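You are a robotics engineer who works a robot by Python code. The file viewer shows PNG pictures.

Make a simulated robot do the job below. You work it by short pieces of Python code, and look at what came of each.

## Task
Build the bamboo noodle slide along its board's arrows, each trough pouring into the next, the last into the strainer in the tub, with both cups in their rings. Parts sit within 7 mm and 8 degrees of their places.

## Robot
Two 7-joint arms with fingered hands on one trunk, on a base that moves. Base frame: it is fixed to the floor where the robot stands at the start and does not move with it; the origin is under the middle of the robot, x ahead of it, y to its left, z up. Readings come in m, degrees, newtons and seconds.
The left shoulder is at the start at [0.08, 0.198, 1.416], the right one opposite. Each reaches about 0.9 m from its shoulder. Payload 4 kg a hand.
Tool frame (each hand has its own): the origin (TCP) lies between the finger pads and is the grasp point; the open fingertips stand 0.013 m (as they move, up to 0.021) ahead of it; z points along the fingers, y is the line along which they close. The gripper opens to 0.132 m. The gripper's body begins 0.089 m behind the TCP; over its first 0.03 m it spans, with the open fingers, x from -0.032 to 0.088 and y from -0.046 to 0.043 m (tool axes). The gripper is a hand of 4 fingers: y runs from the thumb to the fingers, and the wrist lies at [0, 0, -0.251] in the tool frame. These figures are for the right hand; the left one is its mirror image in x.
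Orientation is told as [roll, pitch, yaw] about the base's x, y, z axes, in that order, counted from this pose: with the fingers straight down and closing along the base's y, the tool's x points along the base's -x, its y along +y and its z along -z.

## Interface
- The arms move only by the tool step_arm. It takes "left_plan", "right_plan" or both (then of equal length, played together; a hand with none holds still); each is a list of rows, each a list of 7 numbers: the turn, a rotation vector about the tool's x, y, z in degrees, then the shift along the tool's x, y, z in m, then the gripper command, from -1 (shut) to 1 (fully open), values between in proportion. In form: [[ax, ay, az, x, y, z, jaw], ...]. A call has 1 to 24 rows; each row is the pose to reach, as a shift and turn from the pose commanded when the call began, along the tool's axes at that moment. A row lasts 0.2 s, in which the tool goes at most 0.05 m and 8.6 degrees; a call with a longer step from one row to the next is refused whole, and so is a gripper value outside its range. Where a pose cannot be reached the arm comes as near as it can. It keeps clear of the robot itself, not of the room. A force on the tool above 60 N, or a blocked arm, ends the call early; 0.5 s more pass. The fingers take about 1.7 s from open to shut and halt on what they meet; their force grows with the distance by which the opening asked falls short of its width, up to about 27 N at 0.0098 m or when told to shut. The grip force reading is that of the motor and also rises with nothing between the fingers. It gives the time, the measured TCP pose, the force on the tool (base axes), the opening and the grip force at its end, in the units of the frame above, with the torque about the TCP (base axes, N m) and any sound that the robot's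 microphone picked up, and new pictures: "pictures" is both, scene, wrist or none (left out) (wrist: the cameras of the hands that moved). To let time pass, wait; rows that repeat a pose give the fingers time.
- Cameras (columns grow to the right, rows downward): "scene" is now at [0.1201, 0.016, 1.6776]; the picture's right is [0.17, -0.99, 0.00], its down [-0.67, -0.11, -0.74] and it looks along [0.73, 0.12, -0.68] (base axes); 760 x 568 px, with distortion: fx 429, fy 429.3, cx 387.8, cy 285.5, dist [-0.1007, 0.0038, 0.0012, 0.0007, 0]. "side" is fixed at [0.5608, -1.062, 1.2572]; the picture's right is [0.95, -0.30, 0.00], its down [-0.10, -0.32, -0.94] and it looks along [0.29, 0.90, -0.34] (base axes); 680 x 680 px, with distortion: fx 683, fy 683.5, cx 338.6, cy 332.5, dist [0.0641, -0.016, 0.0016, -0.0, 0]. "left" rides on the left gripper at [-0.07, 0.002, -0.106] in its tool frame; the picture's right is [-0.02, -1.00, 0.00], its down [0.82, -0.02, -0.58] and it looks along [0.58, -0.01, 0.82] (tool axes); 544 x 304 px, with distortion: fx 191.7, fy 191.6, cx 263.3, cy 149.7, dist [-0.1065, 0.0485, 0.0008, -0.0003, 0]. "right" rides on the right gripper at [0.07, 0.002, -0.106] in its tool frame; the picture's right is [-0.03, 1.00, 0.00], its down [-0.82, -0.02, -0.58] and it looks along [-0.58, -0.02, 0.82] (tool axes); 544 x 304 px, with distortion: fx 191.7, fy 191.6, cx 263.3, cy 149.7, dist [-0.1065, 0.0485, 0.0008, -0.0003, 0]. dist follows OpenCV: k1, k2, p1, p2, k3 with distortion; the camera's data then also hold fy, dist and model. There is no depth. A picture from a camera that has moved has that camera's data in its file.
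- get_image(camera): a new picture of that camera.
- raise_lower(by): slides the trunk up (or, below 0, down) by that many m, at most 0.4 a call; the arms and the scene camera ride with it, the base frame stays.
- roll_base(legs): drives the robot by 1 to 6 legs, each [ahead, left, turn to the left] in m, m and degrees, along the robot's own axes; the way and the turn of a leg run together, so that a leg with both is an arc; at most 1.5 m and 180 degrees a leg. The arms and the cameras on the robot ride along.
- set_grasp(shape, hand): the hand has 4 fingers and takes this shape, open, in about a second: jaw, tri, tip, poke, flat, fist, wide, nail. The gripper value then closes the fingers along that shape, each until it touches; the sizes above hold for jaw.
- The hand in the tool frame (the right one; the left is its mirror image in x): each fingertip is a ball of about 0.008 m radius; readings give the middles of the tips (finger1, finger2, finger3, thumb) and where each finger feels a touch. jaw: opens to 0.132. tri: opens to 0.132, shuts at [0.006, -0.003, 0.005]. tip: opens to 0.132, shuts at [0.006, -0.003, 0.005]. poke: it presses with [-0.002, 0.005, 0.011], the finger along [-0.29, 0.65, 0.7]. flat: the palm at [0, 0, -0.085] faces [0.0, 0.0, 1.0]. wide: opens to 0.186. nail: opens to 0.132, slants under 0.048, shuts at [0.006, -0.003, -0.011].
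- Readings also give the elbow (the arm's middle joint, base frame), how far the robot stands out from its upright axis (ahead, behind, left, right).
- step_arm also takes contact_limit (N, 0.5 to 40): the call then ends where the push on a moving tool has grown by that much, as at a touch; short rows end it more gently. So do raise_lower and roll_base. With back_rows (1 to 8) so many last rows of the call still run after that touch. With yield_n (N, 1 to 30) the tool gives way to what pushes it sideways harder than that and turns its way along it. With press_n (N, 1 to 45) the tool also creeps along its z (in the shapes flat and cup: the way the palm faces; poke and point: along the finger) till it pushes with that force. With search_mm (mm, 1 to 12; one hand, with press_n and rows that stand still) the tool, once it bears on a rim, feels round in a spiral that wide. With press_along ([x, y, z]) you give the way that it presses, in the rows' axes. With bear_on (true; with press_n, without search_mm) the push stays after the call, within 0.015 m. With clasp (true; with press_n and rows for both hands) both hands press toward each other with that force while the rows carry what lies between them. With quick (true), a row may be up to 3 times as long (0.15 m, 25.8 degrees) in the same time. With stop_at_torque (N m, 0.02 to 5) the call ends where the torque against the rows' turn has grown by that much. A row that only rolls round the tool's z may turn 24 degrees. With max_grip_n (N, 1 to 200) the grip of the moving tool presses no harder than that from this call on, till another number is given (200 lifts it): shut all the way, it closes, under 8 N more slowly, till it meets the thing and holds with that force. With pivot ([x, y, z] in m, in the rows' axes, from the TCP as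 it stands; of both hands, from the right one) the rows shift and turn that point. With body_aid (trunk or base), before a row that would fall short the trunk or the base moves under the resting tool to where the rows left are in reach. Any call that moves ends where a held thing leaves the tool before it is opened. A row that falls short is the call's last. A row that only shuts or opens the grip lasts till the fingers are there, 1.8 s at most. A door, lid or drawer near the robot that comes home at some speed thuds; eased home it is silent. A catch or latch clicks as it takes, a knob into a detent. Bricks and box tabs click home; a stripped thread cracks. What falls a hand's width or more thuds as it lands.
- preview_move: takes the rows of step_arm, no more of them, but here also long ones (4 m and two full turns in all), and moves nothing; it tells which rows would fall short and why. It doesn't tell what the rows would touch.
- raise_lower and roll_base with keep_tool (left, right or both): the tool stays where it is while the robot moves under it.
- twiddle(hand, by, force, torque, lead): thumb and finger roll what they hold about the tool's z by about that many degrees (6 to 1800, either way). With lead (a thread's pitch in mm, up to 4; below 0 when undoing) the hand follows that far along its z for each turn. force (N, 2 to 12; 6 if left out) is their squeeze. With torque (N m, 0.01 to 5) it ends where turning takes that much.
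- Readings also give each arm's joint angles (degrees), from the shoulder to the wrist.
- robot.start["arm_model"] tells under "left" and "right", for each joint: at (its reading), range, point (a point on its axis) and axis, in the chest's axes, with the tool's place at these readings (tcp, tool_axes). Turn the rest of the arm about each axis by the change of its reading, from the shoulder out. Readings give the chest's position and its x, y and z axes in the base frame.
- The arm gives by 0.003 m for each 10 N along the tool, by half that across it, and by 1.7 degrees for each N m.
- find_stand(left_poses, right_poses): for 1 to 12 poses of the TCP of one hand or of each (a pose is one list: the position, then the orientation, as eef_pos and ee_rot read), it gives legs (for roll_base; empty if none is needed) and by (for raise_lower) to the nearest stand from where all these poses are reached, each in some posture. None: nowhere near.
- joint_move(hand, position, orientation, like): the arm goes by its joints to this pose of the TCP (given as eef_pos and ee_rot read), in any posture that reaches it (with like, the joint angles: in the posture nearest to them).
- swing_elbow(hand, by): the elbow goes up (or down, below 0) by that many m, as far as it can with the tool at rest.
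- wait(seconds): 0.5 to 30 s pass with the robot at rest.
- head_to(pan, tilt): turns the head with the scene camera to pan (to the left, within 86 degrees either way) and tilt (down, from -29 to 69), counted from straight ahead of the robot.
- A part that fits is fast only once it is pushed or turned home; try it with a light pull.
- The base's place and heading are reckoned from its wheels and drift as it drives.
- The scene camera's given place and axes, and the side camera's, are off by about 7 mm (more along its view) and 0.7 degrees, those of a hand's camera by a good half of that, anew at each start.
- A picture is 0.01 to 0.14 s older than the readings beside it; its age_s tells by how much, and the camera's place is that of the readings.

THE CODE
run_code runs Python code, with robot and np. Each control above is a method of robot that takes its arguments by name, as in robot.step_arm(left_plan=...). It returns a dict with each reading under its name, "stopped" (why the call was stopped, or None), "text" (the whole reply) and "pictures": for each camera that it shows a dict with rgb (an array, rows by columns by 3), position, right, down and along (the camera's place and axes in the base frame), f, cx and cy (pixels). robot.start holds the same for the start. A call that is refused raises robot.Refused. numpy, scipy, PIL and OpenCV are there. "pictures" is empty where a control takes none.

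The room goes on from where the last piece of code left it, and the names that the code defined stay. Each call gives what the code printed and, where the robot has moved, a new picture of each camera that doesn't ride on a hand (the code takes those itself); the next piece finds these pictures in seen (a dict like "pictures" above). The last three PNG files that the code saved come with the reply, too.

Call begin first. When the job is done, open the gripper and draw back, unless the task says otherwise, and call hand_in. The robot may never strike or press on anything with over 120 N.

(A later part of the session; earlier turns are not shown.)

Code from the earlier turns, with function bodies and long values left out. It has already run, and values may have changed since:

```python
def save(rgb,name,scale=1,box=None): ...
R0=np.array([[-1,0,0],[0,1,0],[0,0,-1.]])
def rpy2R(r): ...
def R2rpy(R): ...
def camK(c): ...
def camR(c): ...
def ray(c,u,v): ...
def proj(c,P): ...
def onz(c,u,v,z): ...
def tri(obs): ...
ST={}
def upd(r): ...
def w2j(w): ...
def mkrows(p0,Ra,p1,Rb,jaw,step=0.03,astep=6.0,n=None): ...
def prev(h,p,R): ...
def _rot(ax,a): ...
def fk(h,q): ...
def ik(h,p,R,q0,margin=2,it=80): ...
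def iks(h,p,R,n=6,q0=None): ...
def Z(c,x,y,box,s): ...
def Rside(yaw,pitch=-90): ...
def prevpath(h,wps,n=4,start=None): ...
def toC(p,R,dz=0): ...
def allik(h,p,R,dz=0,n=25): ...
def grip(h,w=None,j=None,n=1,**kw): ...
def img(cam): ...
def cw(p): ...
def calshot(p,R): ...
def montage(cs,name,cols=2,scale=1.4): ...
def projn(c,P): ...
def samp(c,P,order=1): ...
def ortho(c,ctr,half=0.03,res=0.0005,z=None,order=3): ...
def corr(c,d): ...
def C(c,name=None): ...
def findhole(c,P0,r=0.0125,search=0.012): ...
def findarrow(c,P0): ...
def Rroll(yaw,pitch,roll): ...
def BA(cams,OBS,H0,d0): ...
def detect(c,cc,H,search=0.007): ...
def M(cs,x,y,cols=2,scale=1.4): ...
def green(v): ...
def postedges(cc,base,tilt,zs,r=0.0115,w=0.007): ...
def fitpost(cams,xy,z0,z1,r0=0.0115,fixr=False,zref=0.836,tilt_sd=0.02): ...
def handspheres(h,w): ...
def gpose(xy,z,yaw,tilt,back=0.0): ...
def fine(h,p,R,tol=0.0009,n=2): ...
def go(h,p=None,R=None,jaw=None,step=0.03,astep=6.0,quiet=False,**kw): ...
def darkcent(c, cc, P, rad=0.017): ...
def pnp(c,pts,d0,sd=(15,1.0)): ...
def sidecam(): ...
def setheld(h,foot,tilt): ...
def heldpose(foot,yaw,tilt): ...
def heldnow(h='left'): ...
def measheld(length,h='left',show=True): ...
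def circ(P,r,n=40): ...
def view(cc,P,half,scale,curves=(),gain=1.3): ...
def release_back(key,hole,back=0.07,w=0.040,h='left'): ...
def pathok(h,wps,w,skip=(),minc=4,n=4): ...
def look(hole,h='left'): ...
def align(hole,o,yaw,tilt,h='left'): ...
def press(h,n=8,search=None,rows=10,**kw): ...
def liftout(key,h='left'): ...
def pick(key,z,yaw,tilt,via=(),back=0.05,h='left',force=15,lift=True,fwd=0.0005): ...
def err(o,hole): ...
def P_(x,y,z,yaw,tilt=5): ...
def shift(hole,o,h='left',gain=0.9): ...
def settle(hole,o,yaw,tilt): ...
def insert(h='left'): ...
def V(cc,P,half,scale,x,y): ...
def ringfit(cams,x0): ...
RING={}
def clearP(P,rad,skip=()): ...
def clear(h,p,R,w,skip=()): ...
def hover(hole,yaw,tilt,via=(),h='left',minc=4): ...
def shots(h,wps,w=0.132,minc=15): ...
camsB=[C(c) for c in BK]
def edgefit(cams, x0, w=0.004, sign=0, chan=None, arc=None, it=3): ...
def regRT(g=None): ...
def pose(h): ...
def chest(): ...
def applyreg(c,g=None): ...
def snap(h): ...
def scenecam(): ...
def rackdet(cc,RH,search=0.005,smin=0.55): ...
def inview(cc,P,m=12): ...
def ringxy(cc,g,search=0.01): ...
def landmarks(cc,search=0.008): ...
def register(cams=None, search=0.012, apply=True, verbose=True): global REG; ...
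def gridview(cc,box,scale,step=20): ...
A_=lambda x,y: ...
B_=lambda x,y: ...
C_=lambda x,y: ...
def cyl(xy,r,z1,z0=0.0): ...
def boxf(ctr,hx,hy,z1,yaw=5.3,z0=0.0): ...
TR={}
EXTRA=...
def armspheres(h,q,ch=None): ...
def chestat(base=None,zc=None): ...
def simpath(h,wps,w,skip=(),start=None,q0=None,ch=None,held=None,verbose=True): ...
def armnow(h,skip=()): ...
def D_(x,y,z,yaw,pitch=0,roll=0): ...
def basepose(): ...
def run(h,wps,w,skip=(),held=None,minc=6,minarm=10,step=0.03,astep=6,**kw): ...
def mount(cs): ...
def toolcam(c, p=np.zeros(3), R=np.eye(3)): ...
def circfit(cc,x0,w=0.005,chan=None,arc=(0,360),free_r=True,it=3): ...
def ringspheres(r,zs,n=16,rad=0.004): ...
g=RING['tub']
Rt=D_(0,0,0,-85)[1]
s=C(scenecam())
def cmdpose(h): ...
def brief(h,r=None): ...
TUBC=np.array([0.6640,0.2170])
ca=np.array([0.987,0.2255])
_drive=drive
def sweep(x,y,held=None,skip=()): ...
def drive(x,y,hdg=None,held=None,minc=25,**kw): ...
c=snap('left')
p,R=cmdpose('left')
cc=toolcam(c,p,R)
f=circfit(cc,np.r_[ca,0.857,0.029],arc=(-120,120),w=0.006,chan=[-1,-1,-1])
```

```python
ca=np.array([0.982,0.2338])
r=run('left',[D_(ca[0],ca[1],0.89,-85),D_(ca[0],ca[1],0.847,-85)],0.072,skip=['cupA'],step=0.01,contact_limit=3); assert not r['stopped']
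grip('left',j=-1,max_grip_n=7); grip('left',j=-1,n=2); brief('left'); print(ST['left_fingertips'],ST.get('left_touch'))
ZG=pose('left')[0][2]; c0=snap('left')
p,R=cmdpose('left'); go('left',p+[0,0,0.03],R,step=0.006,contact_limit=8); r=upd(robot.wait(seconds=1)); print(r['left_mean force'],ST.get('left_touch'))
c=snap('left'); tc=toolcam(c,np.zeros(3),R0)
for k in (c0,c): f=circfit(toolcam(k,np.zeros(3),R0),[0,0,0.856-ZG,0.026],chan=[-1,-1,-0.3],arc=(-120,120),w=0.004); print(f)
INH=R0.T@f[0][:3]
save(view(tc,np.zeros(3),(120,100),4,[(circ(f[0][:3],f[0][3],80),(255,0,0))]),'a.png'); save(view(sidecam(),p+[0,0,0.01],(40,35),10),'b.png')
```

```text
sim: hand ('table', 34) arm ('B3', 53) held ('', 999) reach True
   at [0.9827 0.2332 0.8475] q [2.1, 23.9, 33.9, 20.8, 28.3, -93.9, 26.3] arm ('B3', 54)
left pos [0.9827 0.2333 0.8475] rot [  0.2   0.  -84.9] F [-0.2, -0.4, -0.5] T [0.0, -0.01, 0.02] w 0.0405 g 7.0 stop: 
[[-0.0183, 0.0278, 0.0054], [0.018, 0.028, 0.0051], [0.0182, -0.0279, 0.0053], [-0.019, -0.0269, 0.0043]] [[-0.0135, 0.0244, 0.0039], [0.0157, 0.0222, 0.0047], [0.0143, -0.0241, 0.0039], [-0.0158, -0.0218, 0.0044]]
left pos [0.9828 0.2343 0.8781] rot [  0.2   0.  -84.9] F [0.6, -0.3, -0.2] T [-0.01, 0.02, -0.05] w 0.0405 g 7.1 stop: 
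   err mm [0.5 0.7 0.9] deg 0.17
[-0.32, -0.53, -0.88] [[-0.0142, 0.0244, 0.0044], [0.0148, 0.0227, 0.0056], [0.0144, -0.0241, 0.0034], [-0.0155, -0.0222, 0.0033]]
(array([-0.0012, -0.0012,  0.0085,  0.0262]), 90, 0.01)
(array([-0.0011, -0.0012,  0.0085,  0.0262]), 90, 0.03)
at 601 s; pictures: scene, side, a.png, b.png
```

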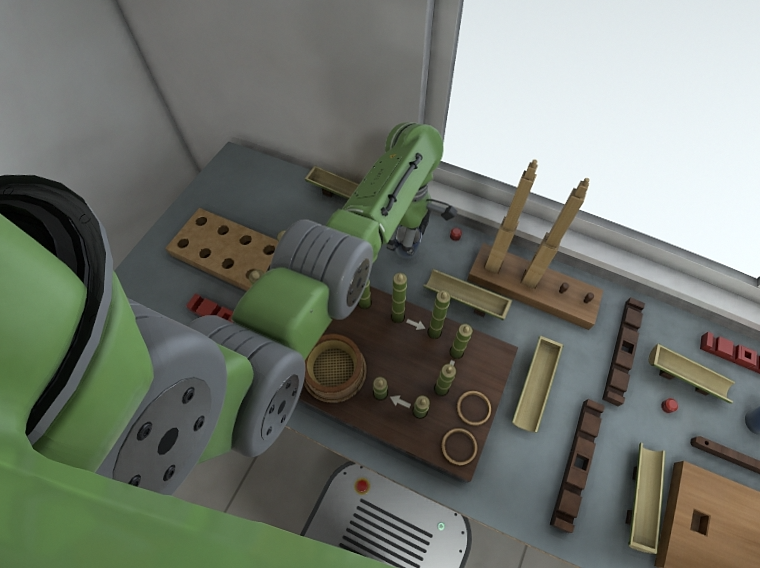

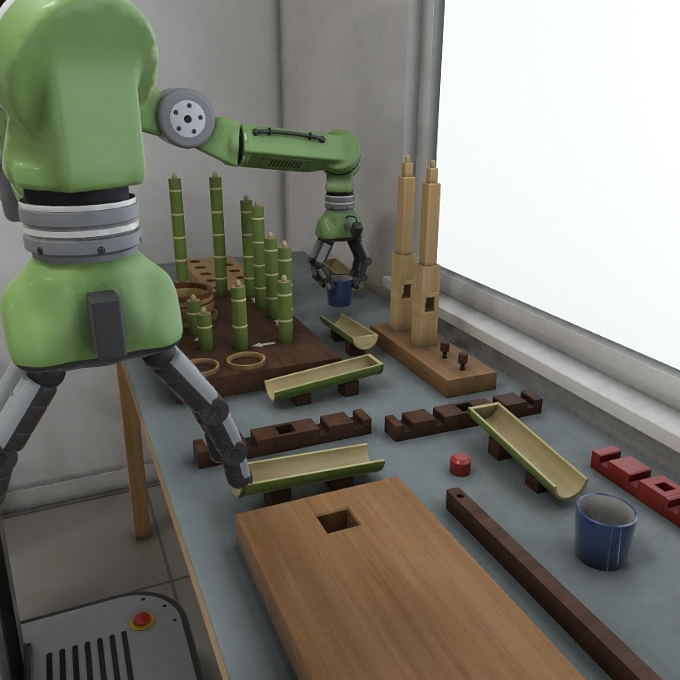

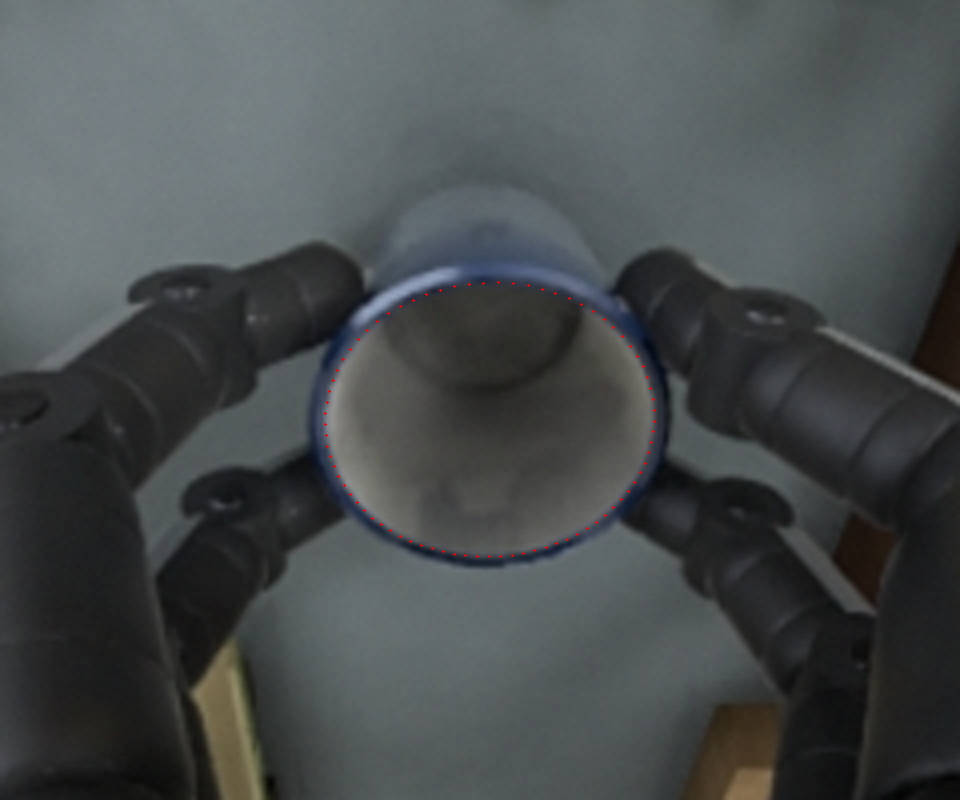

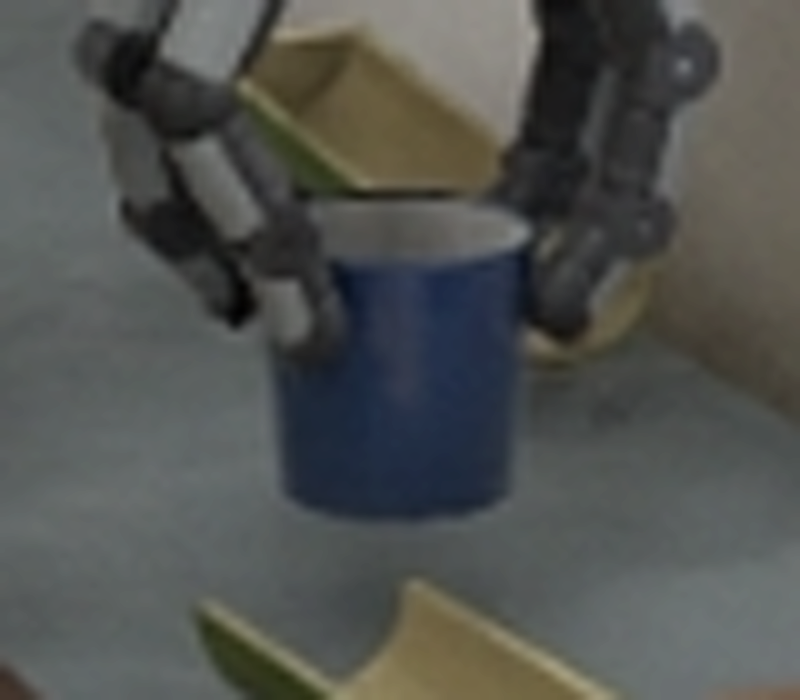

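```python
EXTRA.pop('cupA'); heldcup=np.vstack([ringspheres(0.029,[-0.005,0.015]),ringspheres(0.026,[0.044])])
run('left',[D_(0.975,0.23,1.0,-85),D_(0.93,0.17,1.11,-85),D_(0.91,-0.02,1.11,-85)],0.045,held=heldcup)
drive(0.22,-0.10,held=heldcup); upd(robot.head_to(pan=18,tilt=60)); register()
g1=RING['c1']; off=Rt@np.r_[INH[:2],0]; tgt=np.r_[g1[:2],ZG+0.036]-off
run('left',[D_(tgt[0],tgt[1]-0.01,1.03,-85),D_(tgt[0],tgt[1],0.95,-85),D_(tgt[0],tgt[1],tgt[2]+0.014,-85)],0.045,held=heldcup,minc=3)
def cupview(g1):
    c=snap('left'); p,R=cmdpose('left'); cc=toolcam(c,p,R); sd=sidecam(); s=C(scenecam())
    bot=p+R@INH+[0,0,-0.056]; cv=[(circ(g1[:3],g1[3],50),(0,255,255)),(circ(bot,0.024,50),(255,0,0))]
    save(np.hstack([view(cc,bot+[0,0,.02],(60,60),5,cv),view(sd,g1[:3]+[0,0,.015],(30,30),10,cv),view(s,g1[:3],(30,30),10,cv)]),'a.png')
cupview(g1)
```

```text
sim: hand ('up1', 36) arm ('B3', 80) held ('table', 45) reach True
   at [ 0.9103 -0.0202  1.1105] q [-27.9, 7.3, 89.9, 11.5, 53.9, -139.6, 81.9] arm ('up2', 199)
  sweep clearance ('up2', 57)
base [ 0.2193 -0.0975  4.887 ] chest z 1.408 stop: None
register ['r0', 'r1', 'r2', 'r5', 'r6', 'r7', 'r8', 'a1', 'c1', 'c2'] shift mm [-1.2  0.2] deg 0.03 rms px 0.2
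  sim: hand ('B1', 35) arm ('B1', 156) held ('ringc1', 5) reach True
   at [ 0.7356 -0.0472  0.8979] q [-23.4, 1.7, 61.9, 24.1, 33.2, -105.8, 57.1] arm ('B1', 157)
at 613 s; pictures: scene, side, a.png
```

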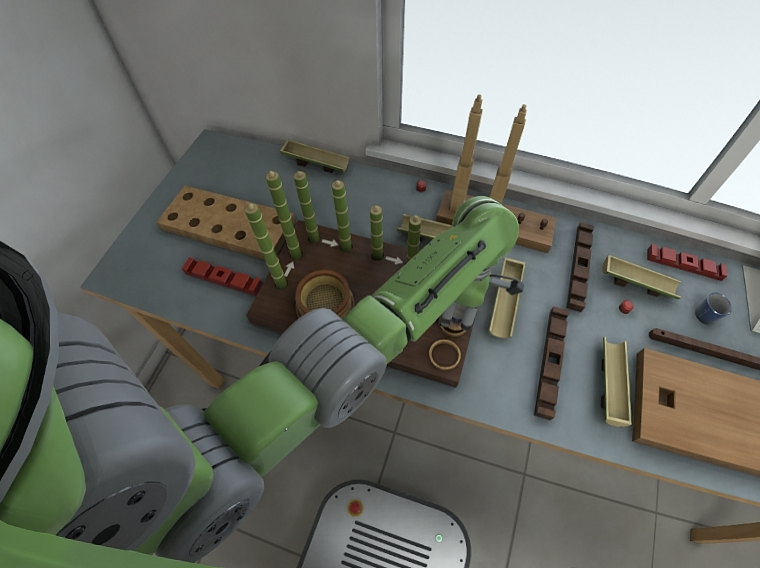

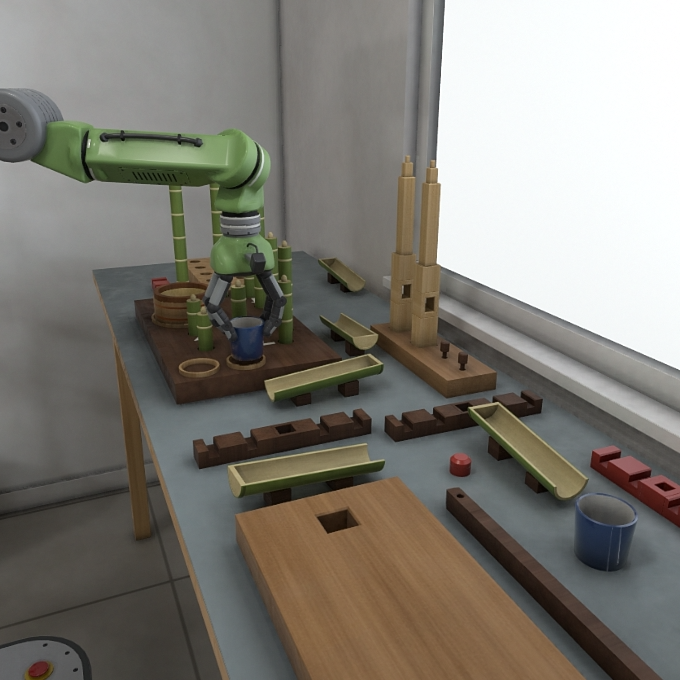

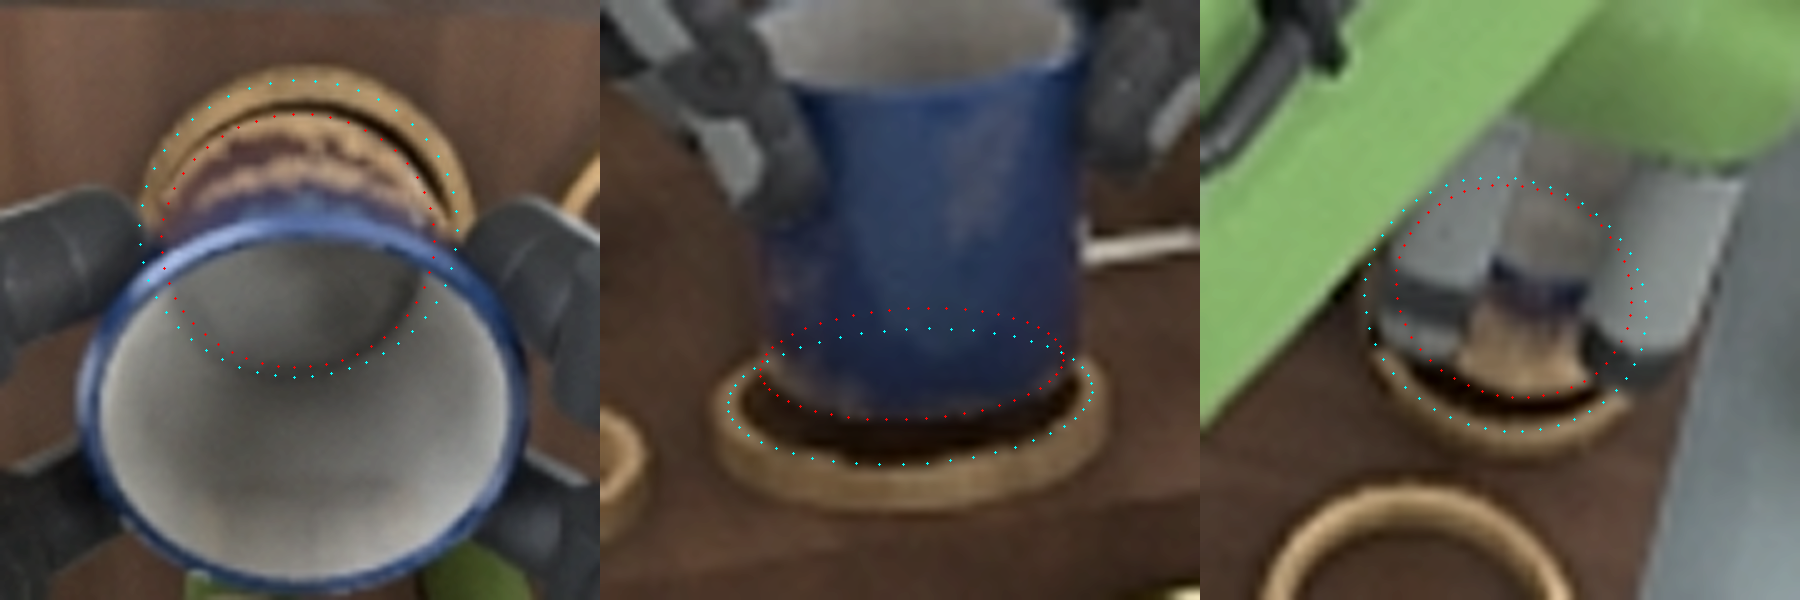

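```python
p,R=cmdpose('left'); p=p+[-0.0017,0,0]; go('left',p,R,quiet=True)
r=go('left',np.r_[p[:2],ZG+0.036-0.008],R,step=0.002,contact_limit=3)
d=(pose('left')[0][2]-ZG-0.036)*1000; print('above seat mm',d)
cupview(g1)
if d<2.5:
    grip('left',0.064); grip('left',0.064,n=2)
    p,R=cmdpose('left'); go('left',p+[0,0,0.05],R,step=0.01,contact_limit=3,quiet=True)
    EXTRA['cup1']=cyl(g1,0.029,0.893)
    c=snap('left'); p,R=cmdpose('left'); cc=toolcam(c,p,R); f=circfit(cc,np.r_[g1[:2],0.892,0.026],chan=[-1,-1,-0.3],arc=(-120,120),w=0.004); print(f,g1)
    save(np.hstack([view(cc,g1[:3]+[0,0,.02],(60,60),5),view(sidecam(),g1[:3]+[0,0,.02],(30,30),10)]),'b.png')
```

```text
left pos [ 0.7336 -0.0453  0.8843] rot [  0.4   0.2 -85. ] F [0.1, 1.2, 0.6] T [0.0, 0.0, -0.03] w 0.04 g 7.4 stop: stopped in row 9 (left hand): the force on the tool changed by as much
   err mm [0.3 0.4 8.8] deg 0.32
above seat mm 0.7999999999999465
(array([ 0.7335, -0.0429,  0.892 ,  0.0262]), 90, 0.19) [ 0.7333 -0.0439  0.8443  0.0288]
at 620 s; pictures: scene, side, a.png, b.png
```

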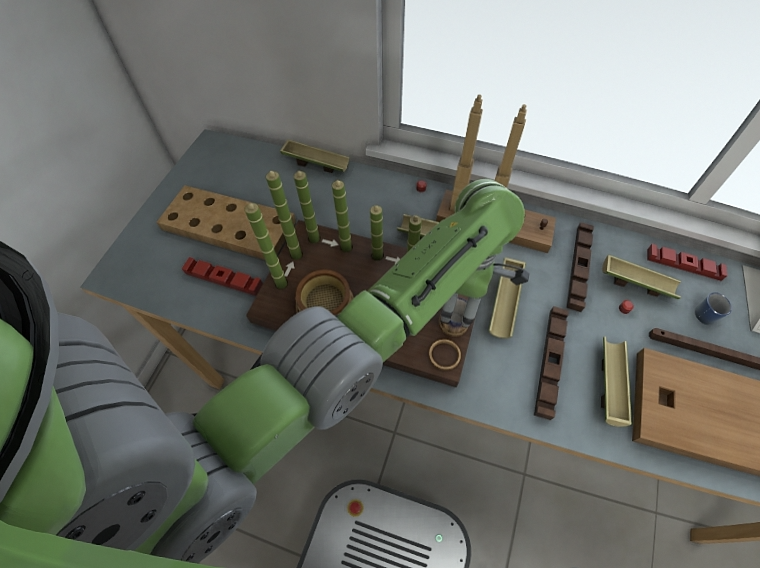

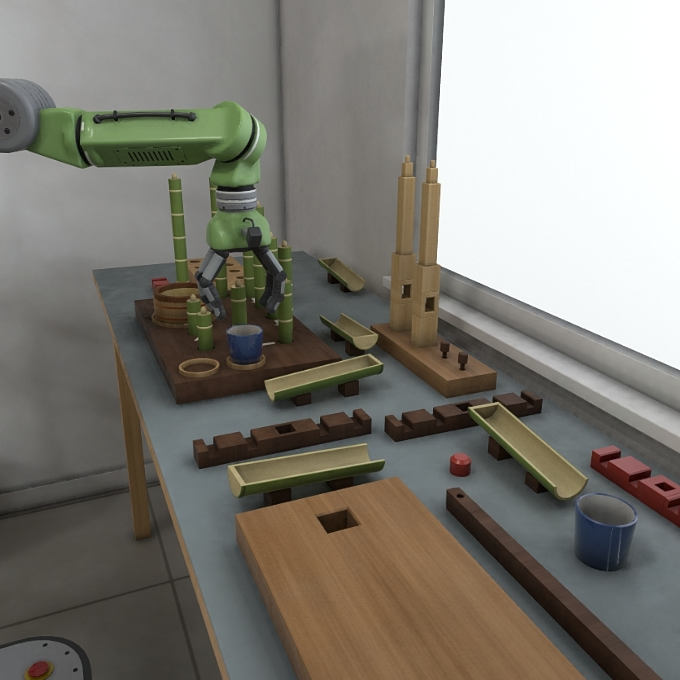

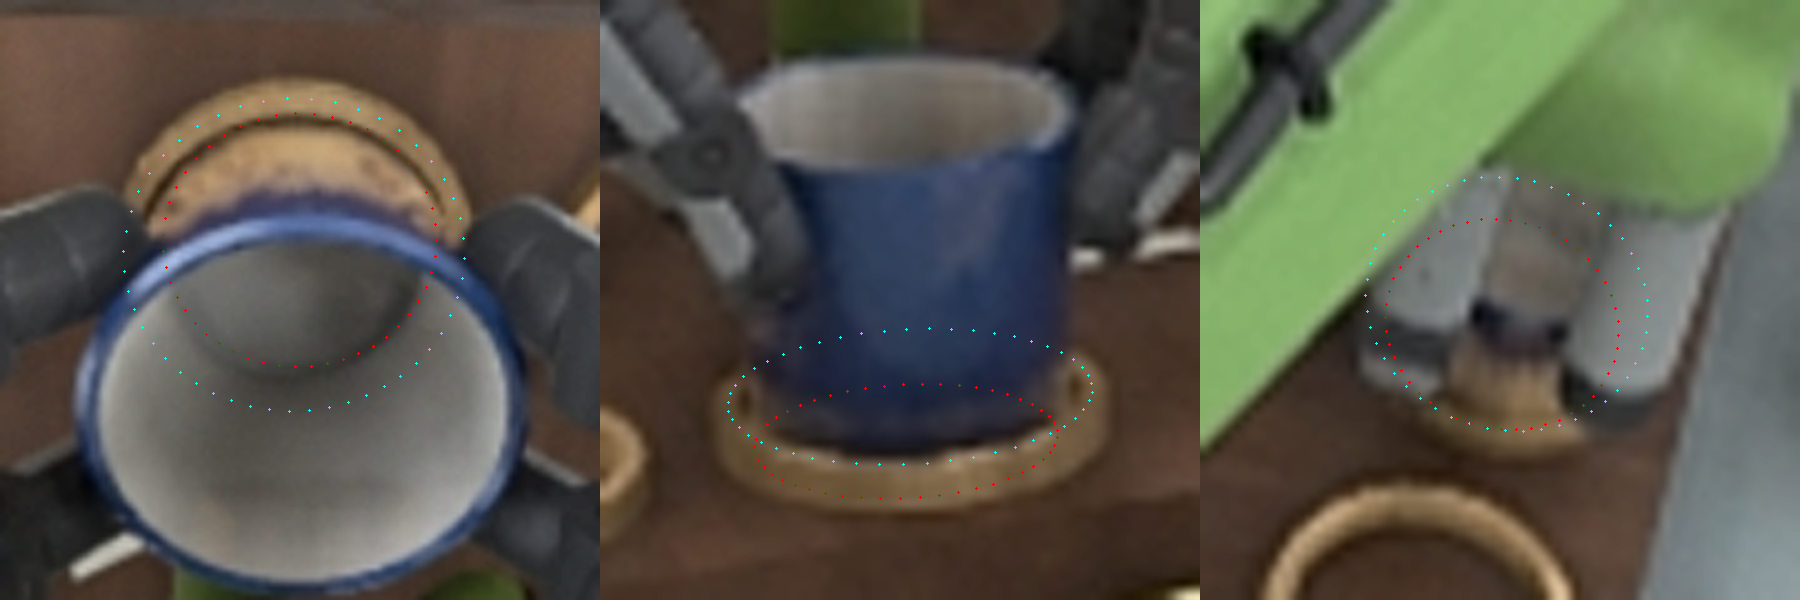

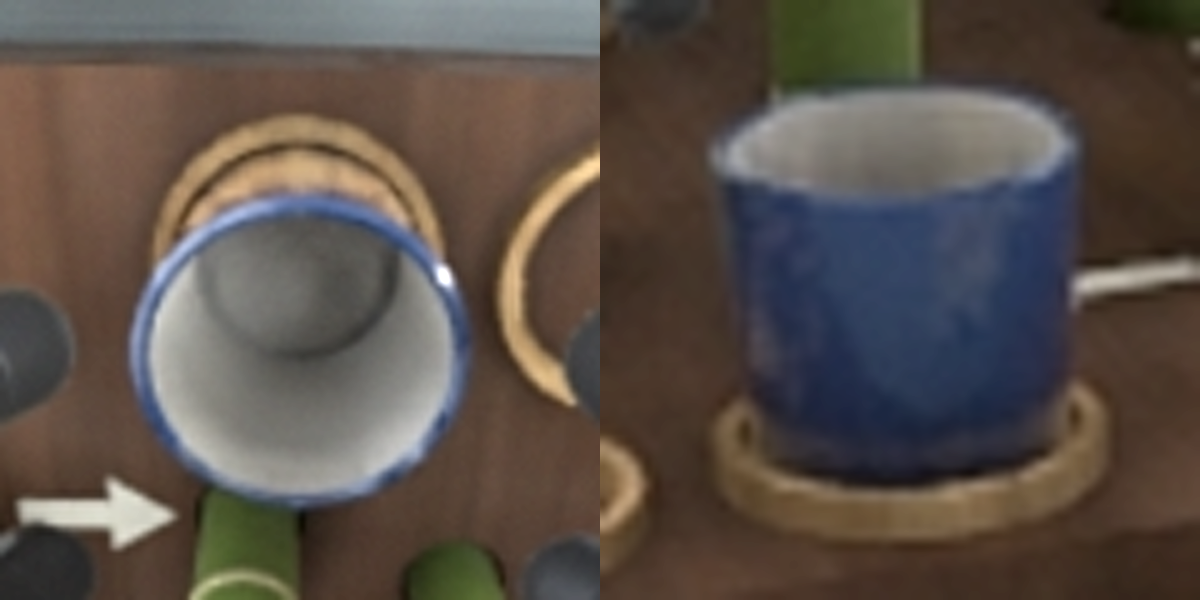

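```python
print('card BL',tri([A_(1252,500),C_(1316,686)]),'TL',tri([A_(1243,70),C_(1289,177)]),'foot',tri([A_(1108,346),C_(1124,540)]))
RINGL=dict(RING)
run('left',[D_(0.735,-0.06,1.02,-85),D_(0.72,-0.14,1.06,-130),D_(0.70,-0.15,1.06,-175)],0.072); grip('left',0.072)
drive(0.25,-0.52); drive(0.47,-0.52); upd(robot.head_to(pan=45,tilt=55)); register(); brief('left')
cb=np.array([0.999,-0.576])
run('left',[D_(cb[0]-0.02,cb[1],1.0,-175),D_(cb[0],cb[1],0.91,-175)],0.072,skip=['cupB'])
c=snap('left'); p,R=cmdpose('left'); cc=toolcam(c,p,R); f=circfit(cc,np.r_[cb,0.856,0.026],arc=(-120,120),w=0.006,chan=[-1,-1,-0.3]); print(f)
save(view(cc,np.r_[cb,0.85],(200,120),3,[(circ(f[0][:3],f[0][3],80),(255,0,0))]),'b.png')
```

```text
card BL (array([ 1.0113, -0.7007,  0.7973]), [0.0005, 0.0005]) TL (array([ 1.1507, -0.6769,  1.0638]), [0.0002, 0.0002]) foot (array([ 1.191 , -0.6752,  0.804 ]), [0.0002, 0.0002])
  sim: hand ('B1', 44) arm ('B1', 209) held ('', 999) reach True
   at [ 0.7    -0.1504  1.0602] q [-35.9, 4.7, 76.2, 27.6, 53.4, -138.5, -1.1] arm ('B1', 327)
  sweep clearance ('B1', 153)
base [ 0.2507 -0.5179  4.9155] chest z 1.4088 stop: None
  sweep clearance ('card', 31)
base [ 0.4674 -0.5219  4.6155] chest z 1.4085 stop: None
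register ['r0', 'r3', 'a1', 'a2', 'a3', 'c2'] shift mm [-3.2  1. ] deg 0.48 rms px 0.45
left pos [ 0.9512 -0.572   1.0602] rot [   0.3   -0.1 -175. ] F [0.3, 0.4, -0.2] T [0.0, 0.0, 0.03] w 0.071 g 0.0 stop: 
  sim: hand ('card', 11) arm ('card', 75) held ('', 999) reach True
   at [ 0.9984 -0.5744  0.9099] q [-33.7, 21.3, 40.5, 27.1, 34.5, -107.9, -21.9] arm ('card', 75)
(array([ 1.0015, -0.5777,  0.856 ,  0.0269]), 90, 0.2)
at 636 s; pictures: scene, side, b.png
```

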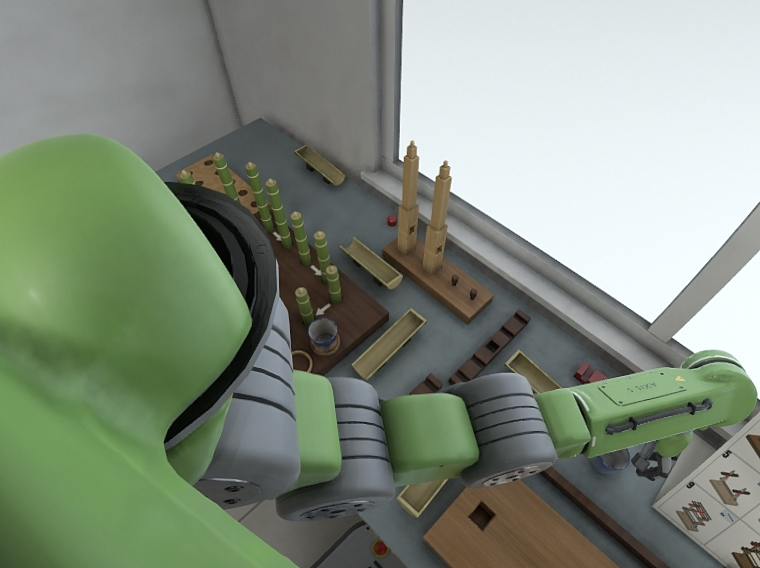

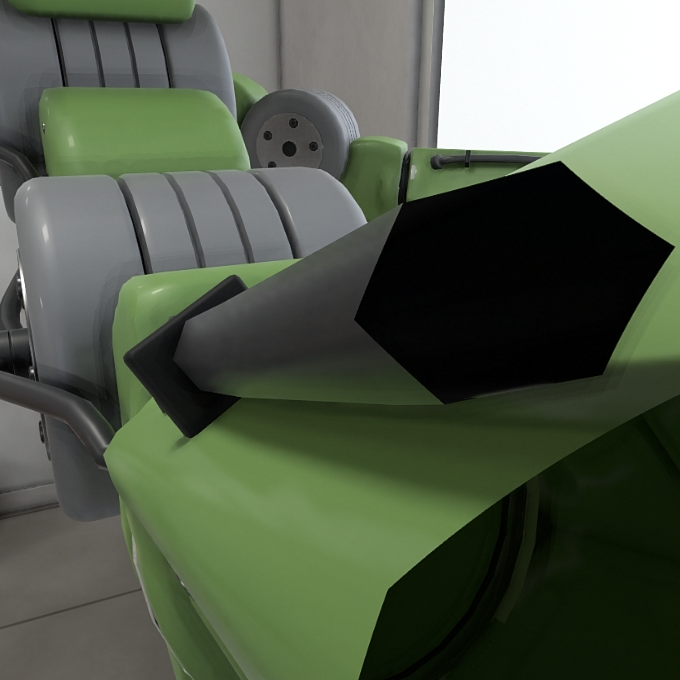

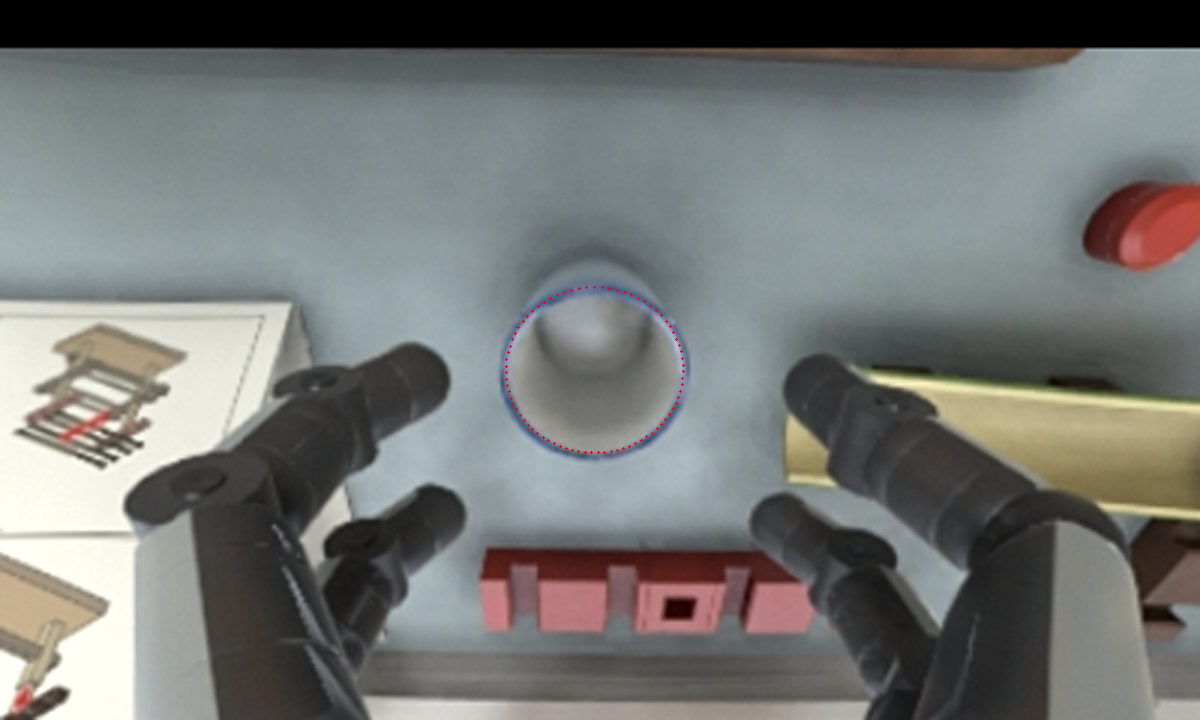

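```python
brief('right')
EXTRA['card']=boxf([1.118,-0.885],0.09,0.2,1.07)
cb=np.array([1.002,-0.5777])
r=run('left',[D_(cb[0],cb[1],0.89,-175),D_(cb[0],cb[1],0.847,-175)],0.072,skip=['cupB'],step=0.01,contact_limit=3); assert not r['stopped']
grip('left',j=-1,max_grip_n=7); grip('left',j=-1,n=2); brief('left'); print(ST['left_fingertips'],ST.get('left_touch'))
ZG=pose('left')[0][2]; c0=snap('left')
p,R=cmdpose('left'); go('left',p+[0,0,0.03],R,step=0.006,contact_limit=8); r=upd(robot.wait(seconds=1)); print(r['left_mean force'],ST.get('left_touch'))
c=snap('left'); tc=toolcam(c,np.zeros(3),R0)
for k in (c0,c): f=circfit(toolcam(k,np.zeros(3),R0),[0,0,0.856-ZG,0.026],chan=[-1,-1,-0.3],arc=(-120,120),w=0.004); print(f)
INH=R0.T@f[0][:3]
save(view(tc,np.zeros(3),(120,100),3,[(circ(f[0][:3],f[0][3],80),(255,0,0))]),'a.png')
EXTRA.pop('cupB')
run('left',[D_(cb[0]-0.01,cb[1],0.95,-175),D_(0.95,-0.57,1.04,-175)],0.045,held=heldcup)
drive(0.25,-0.52,held=heldcup); drive(0.18,-0.12,held=heldcup); upd(robot.head_to(pan=20,tilt=58)); register(); brief('left')
g2=RING['c2']; Rt2=D_(0,0,0,-175)[1]; tgt=np.r_[g2[:2],ZG+0.036]-Rt2@np.r_[INH[:2],0]
print(clear('left',tgt,Rt2,0.064))
run('left',[D_(tgt[0],tgt[1]-0.01,1.02,-175),D_(tgt[0],tgt[1],0.95,-175),D_(tgt[0],tgt[1],tgt[2]+0.014,-175)],0.045,held=heldcup,minc=3)
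cupview(g2)
```

```text
right pos [ 0.6203 -1.1509  1.0181] rot [  0.1  -0.1 -80. ] F [0.4, 0.5, 0.7] T [0.0, -0.03, -0.03] w 0.132 g 0.1 stop: 
  sim: hand ('trE', 19) arm ('card', 72) held ('', 999) reach True
   at [ 1.0026 -0.5776  0.8484] q [-33.8, 30.2, 25.1, 23.1, 28.0, -93.6, -28.2] arm ('card', 71)
left pos [ 1.0025 -0.5776  0.8472] rot [  -0.1    0.  -174.8] F [0.3, 1.0, 0.4] T [0.02, 0.02, -0.01] w 0.0419 g 6.9 stop: 
[[-0.0175, 0.0269, 0.0049], [0.0179, 0.0271, 0.0052], [0.0183, -0.0276, 0.0048], [-0.0191, -0.0295, 0.0052]] [[-0.0158, 0.0211, 0.0041], [0.015, 0.0218, 0.0041], [0.0163, -0.0233, 0.0036], [-0.0165, -0.0238, 0.0043]]
left pos [ 1.002  -0.5781  0.8774] rot [  -0.1    0.1 -175. ] F [0.3, 0.1, -0.8] T [-0.01, -0.05, 0.0] w 0.0419 g 6.6 stop: 
   err mm [-0.2 -0.5 -0.1] deg 0.14
[-0.22, 0.18, -0.83] [[-0.0165, 0.0219, 0.0037], [0.015, 0.0219, 0.0039], [0.0159, -0.0231, 0.0044], [-0.0164, -0.0236, 0.0038]]
(array([ 0.0008, -0.0019,  0.0088,  0.0274]), 90, 0.21)
(array([ 0.0009, -0.0019,  0.0088,  0.0274]), 90, 0.21)
  sim: hand ('trE', 54) arm ('card', 92) held ('table', 48) reach True
   at [ 0.9514 -0.5691  1.042 ] q [-35.9, 3.9, 73.6, 29.5, 50.7, -135.6, -3.4] arm ('card', 214)
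  sweep clearance ('card', 75)
base [ 0.2518 -0.5206  4.8943] chest z 1.4087 stop: None
  sweep clearance ('cup1', 139)
base [ 0.1759 -0.1159  4.8943] chest z 1.4073 stop: None
register ['r0', 'r1', 'r2', 'r4', 'r5', 'r6', 'r7', 'r8', 'a0', 'a1', 'a2', 'a4'] shift mm [-4.4  6.9] deg 0.29 rms px 0.18
left pos [ 0.656  -0.1626  1.0414] rot [   0.    -0.1 -175.1] F [-0.5, 0.2, -0.3] T [-0.01, 0.0, -0.03] w 0.0418 g 7.2 stop: 
[('B2', 21), ('ringc2', 28), ('cup1', 30)]
  sim: hand ('cup1', 25) arm ('B1', 171) held ('ringc2', 6) reach True
   at [ 0.6598 -0.054   0.8969] q [-23.5, -5.8, 58.6, 40.6, 37.8, -114.3, -28.8] arm ('B1', 173)
at 656 s; pictures: scene, side, a.png
```

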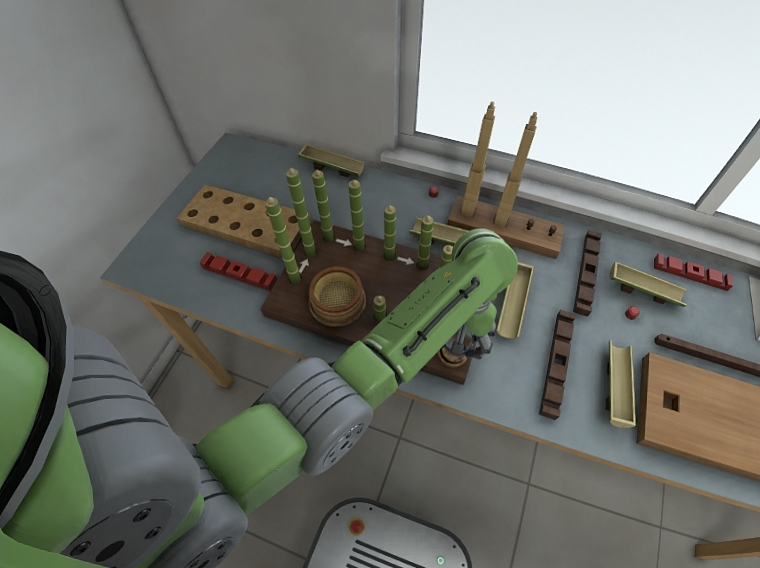

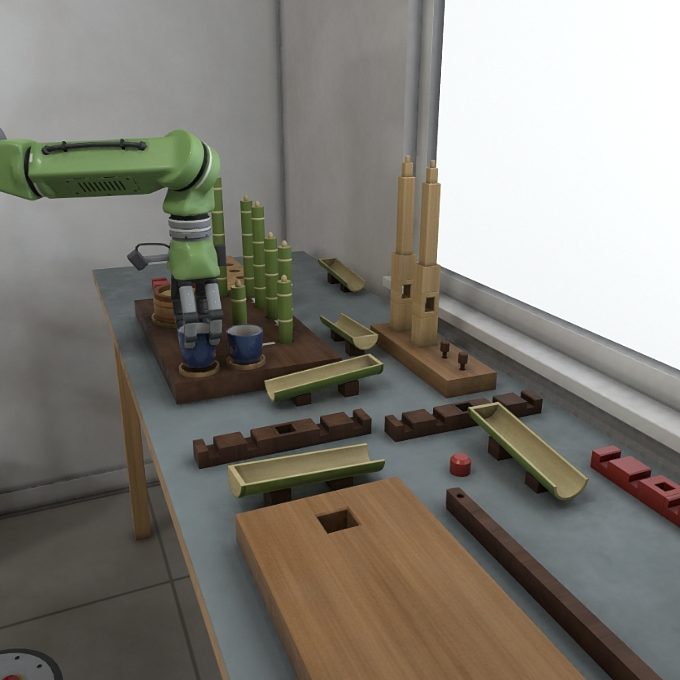

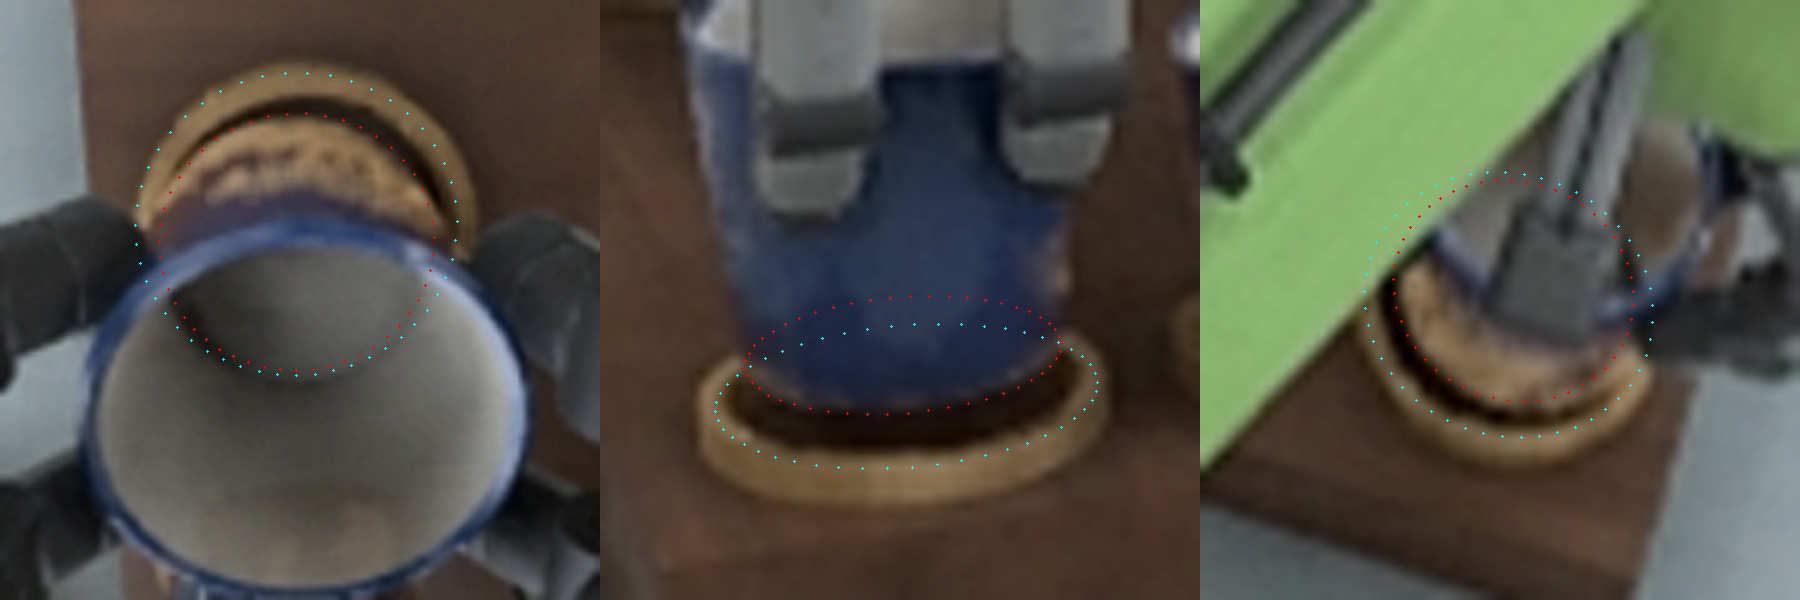

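```python
p,R=cmdpose('left'); p=p+[0,0.0016,0]; go('left',p,R,quiet=True)
r=go('left',np.r_[p[:2],ZG+0.036-0.008],R,step=0.002,contact_limit=3)
d=(pose('left')[0][2]-ZG-0.036)*1000; print('above seat mm',d)
if d<2.5:
    grip('left',0.064); grip('left',0.064,n=2)
    p,R=cmdpose('left'); go('left',p+[0,0,0.05],R,step=0.01,contact_limit=3,quiet=True)
    EXTRA['cup2']=cyl(g2,0.029,0.893)
    c=snap('left'); p,R=cmdpose('left'); cc=toolcam(c,p,R); f=circfit(cc,np.r_[g2[:2],0.892,0.026],chan=[-1,-1,-0.3],arc=(-120,120),w=0.004); print(f,g2)
    save(np.hstack([view(cc,g2[:3]+[0,0,.02],(90,60),5),view(sidecam(),g2[:3]+[0.03,0,.02],(50,30),10)]),'b.png')
```

```text
left pos [ 0.659  -0.0518  0.883 ] rot [  -0.1   -0.1 -175.1] F [-0.5, 0.2, 0.1] T [0.02, 0.01, 0.01] w 0.0419 g 6.9 stop: stopped in row 10 (left hand): the force on the tool changed by as muc
   err mm [-1.1  0.3  7.8] deg 0.1
above seat mm -0.19999999999994328
(array([ 0.6604, -0.0503,  0.892 ,  0.0268]), 90, 0.21) [ 0.6593 -0.0518  0.843   0.029 ]
at 663 s; pictures: scene, side, b.png
```

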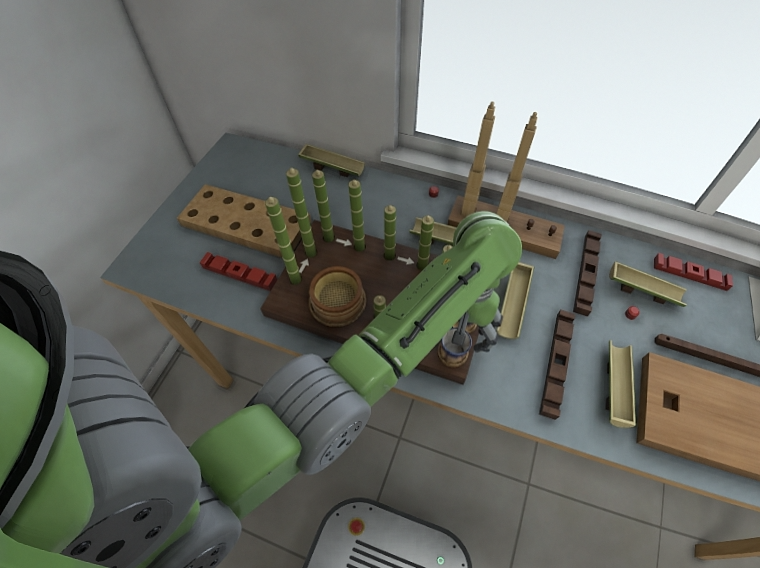

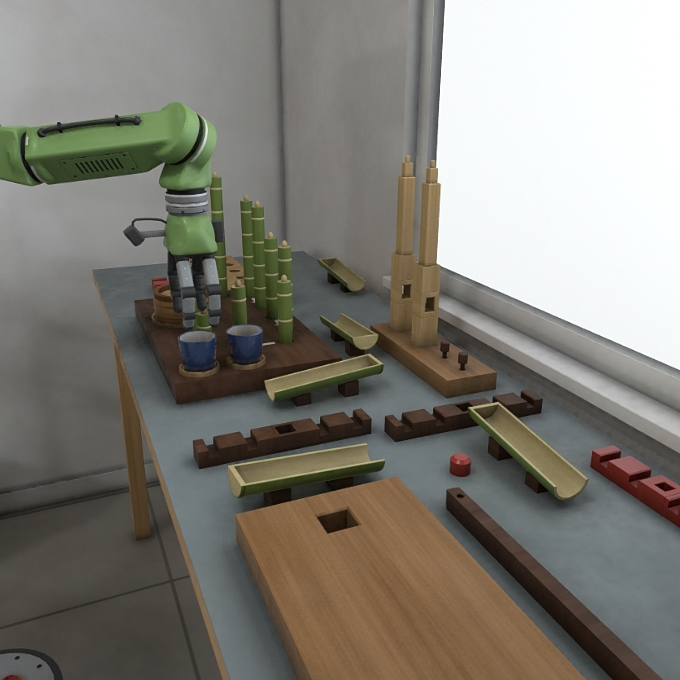

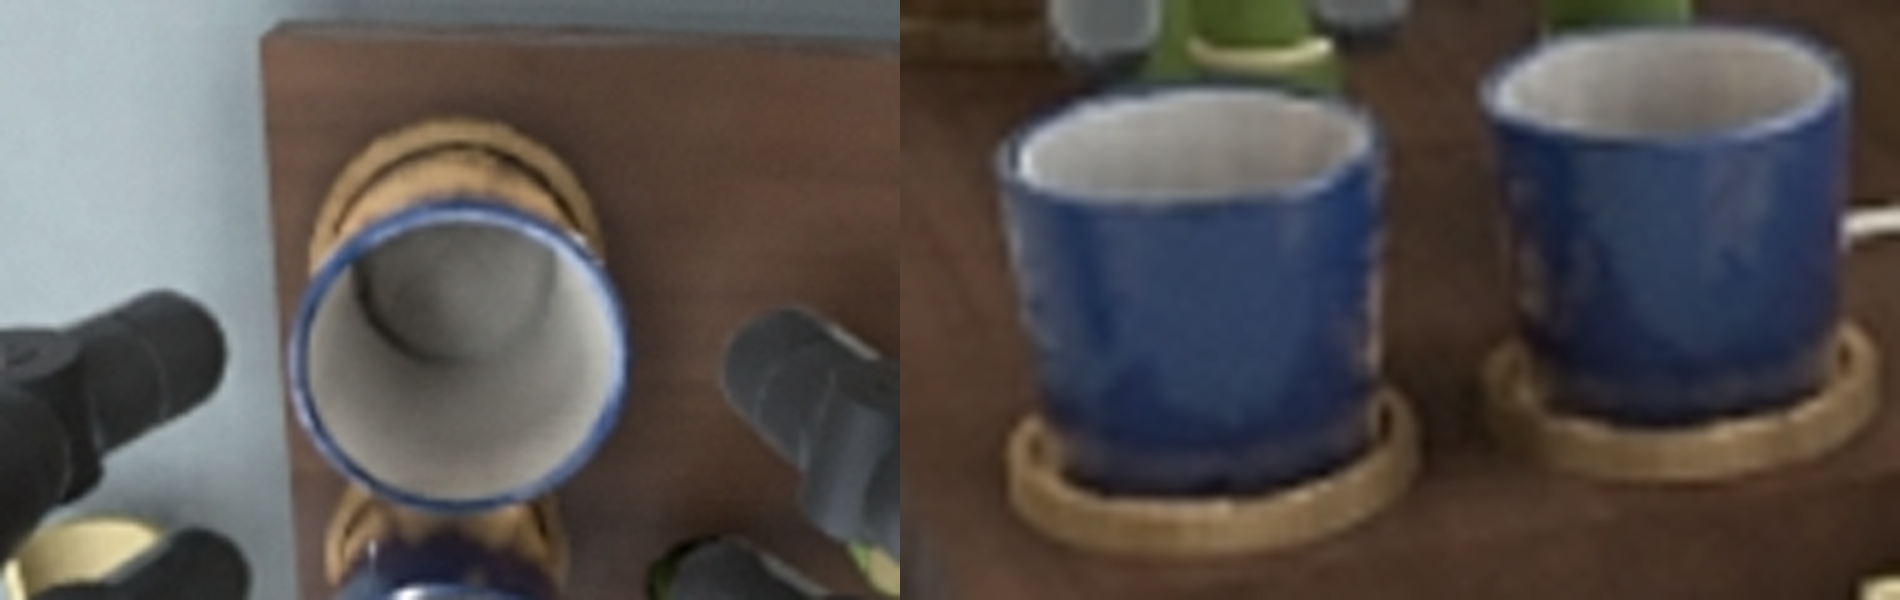

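```python
def trframe(g):
    a=np.radians(g[2]); return np.array([np.cos(a),np.sin(a)]),np.array([-np.sin(a),np.cos(a)])
for t,ps in {'C':[(541,627),(595,619),(514,603),(349,665),(404,655)],'E':[(1154,881),(1113,848),(1310,1011),(1261,973)]}.items():
    eu,ev=trframe(TR[t])
    for q in ps:
        P=onz(*B_(*q),0.80); print(t,q,np.round(np.array([(P[:2]-TR[t][:2])@eu,(P[:2]-TR[t][:2])@ev])*1000,1))
# wrist views of trough C from the side
CAL=[]
def vshot(wps,w=0.064,**kw):
    run('left',wps,w,**kw); upd(robot.wait(seconds=0.5)); c=snap('left'); c['cmd']=cmdpose('left'); CAL.append(c); return c
run('left',[D_(0.66,-0.06,1.0,-175),D_(0.70,-0.16,1.0,-130)],0.064)
drive(0.33,-0.30); upd(robot.head_to(pan=38,tilt=55)); register()
vshot([D_(0.845,-0.19,0.95,-85),D_(0.845,-0.205,0.87,-85,-25)])
vshot([D_(0.84,-0.131,0.92,-85)])
vshot([D_(0.838,-0.131,0.92,-174)])
montage(CAL,'a.png',2,1.6)
```

```text
C (541, 627) [-30.8  10.1]
C (595, 619) [-53.3  11.8]
C (514, 603) [-30.1 -14.3]
C (349, 665) [49.6 12. ]
C (404, 655) [27.4 12.2]
E (1154, 881) [-31.8 -10.7]
E (1113, 848) [-54.4 -11.3]
E (1310, 1011) [47.7 -9.9]
E (1261, 973) [ 25.5 -11.1]
  sim: hand ('cup2', 46) arm ('B1', 219) held ('', 999) reach True
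   at [ 0.7001 -0.1595  0.9992] q [-33.0, 15.3, 64.1, 17.6, 40.8, -119.7, 29.0] arm ('B1', 296)
  sweep clearance ('cup2', 102)
base [ 0.3274 -0.3002  5.1876] chest z 1.408 stop: None
register ['r0', 'r1', 'r2', 'r5', 'r6', 'r9', 'a0', 'a1', 'a2', 'a3', 'a4'] shift mm [ 0.3 -0.8] deg 0.1 rms px 0.14
  sim: hand ('trC', 27) arm ('F3', 143) held ('', 999) reach True
   at [ 0.8458 -0.2042  0.8703] q [-4.3, -5.4, 63.3, 23.0, 54.0, -95.4, 28.7] arm ('F3', 144)
  sim: hand ('trC', 19) arm ('up2', 153) held ('', 999) reach True
   at [ 0.8393 -0.1315  0.92  ] q [-8.4, -9.5, 75.6, 24.0, 35.3, -109.4, 43.9] arm ('up2', 163)
  sim: hand ('trC', 56) arm ('up2', 160) held ('', 999) reach True
   at [ 0.8389 -0.13    0.92  ] q [-8.6, -8.4, 67.7, 34.7, 38.1, -115.4, -42.0] arm ('up2', 164)
at 680 s; pictures: scene, side, a.png
```

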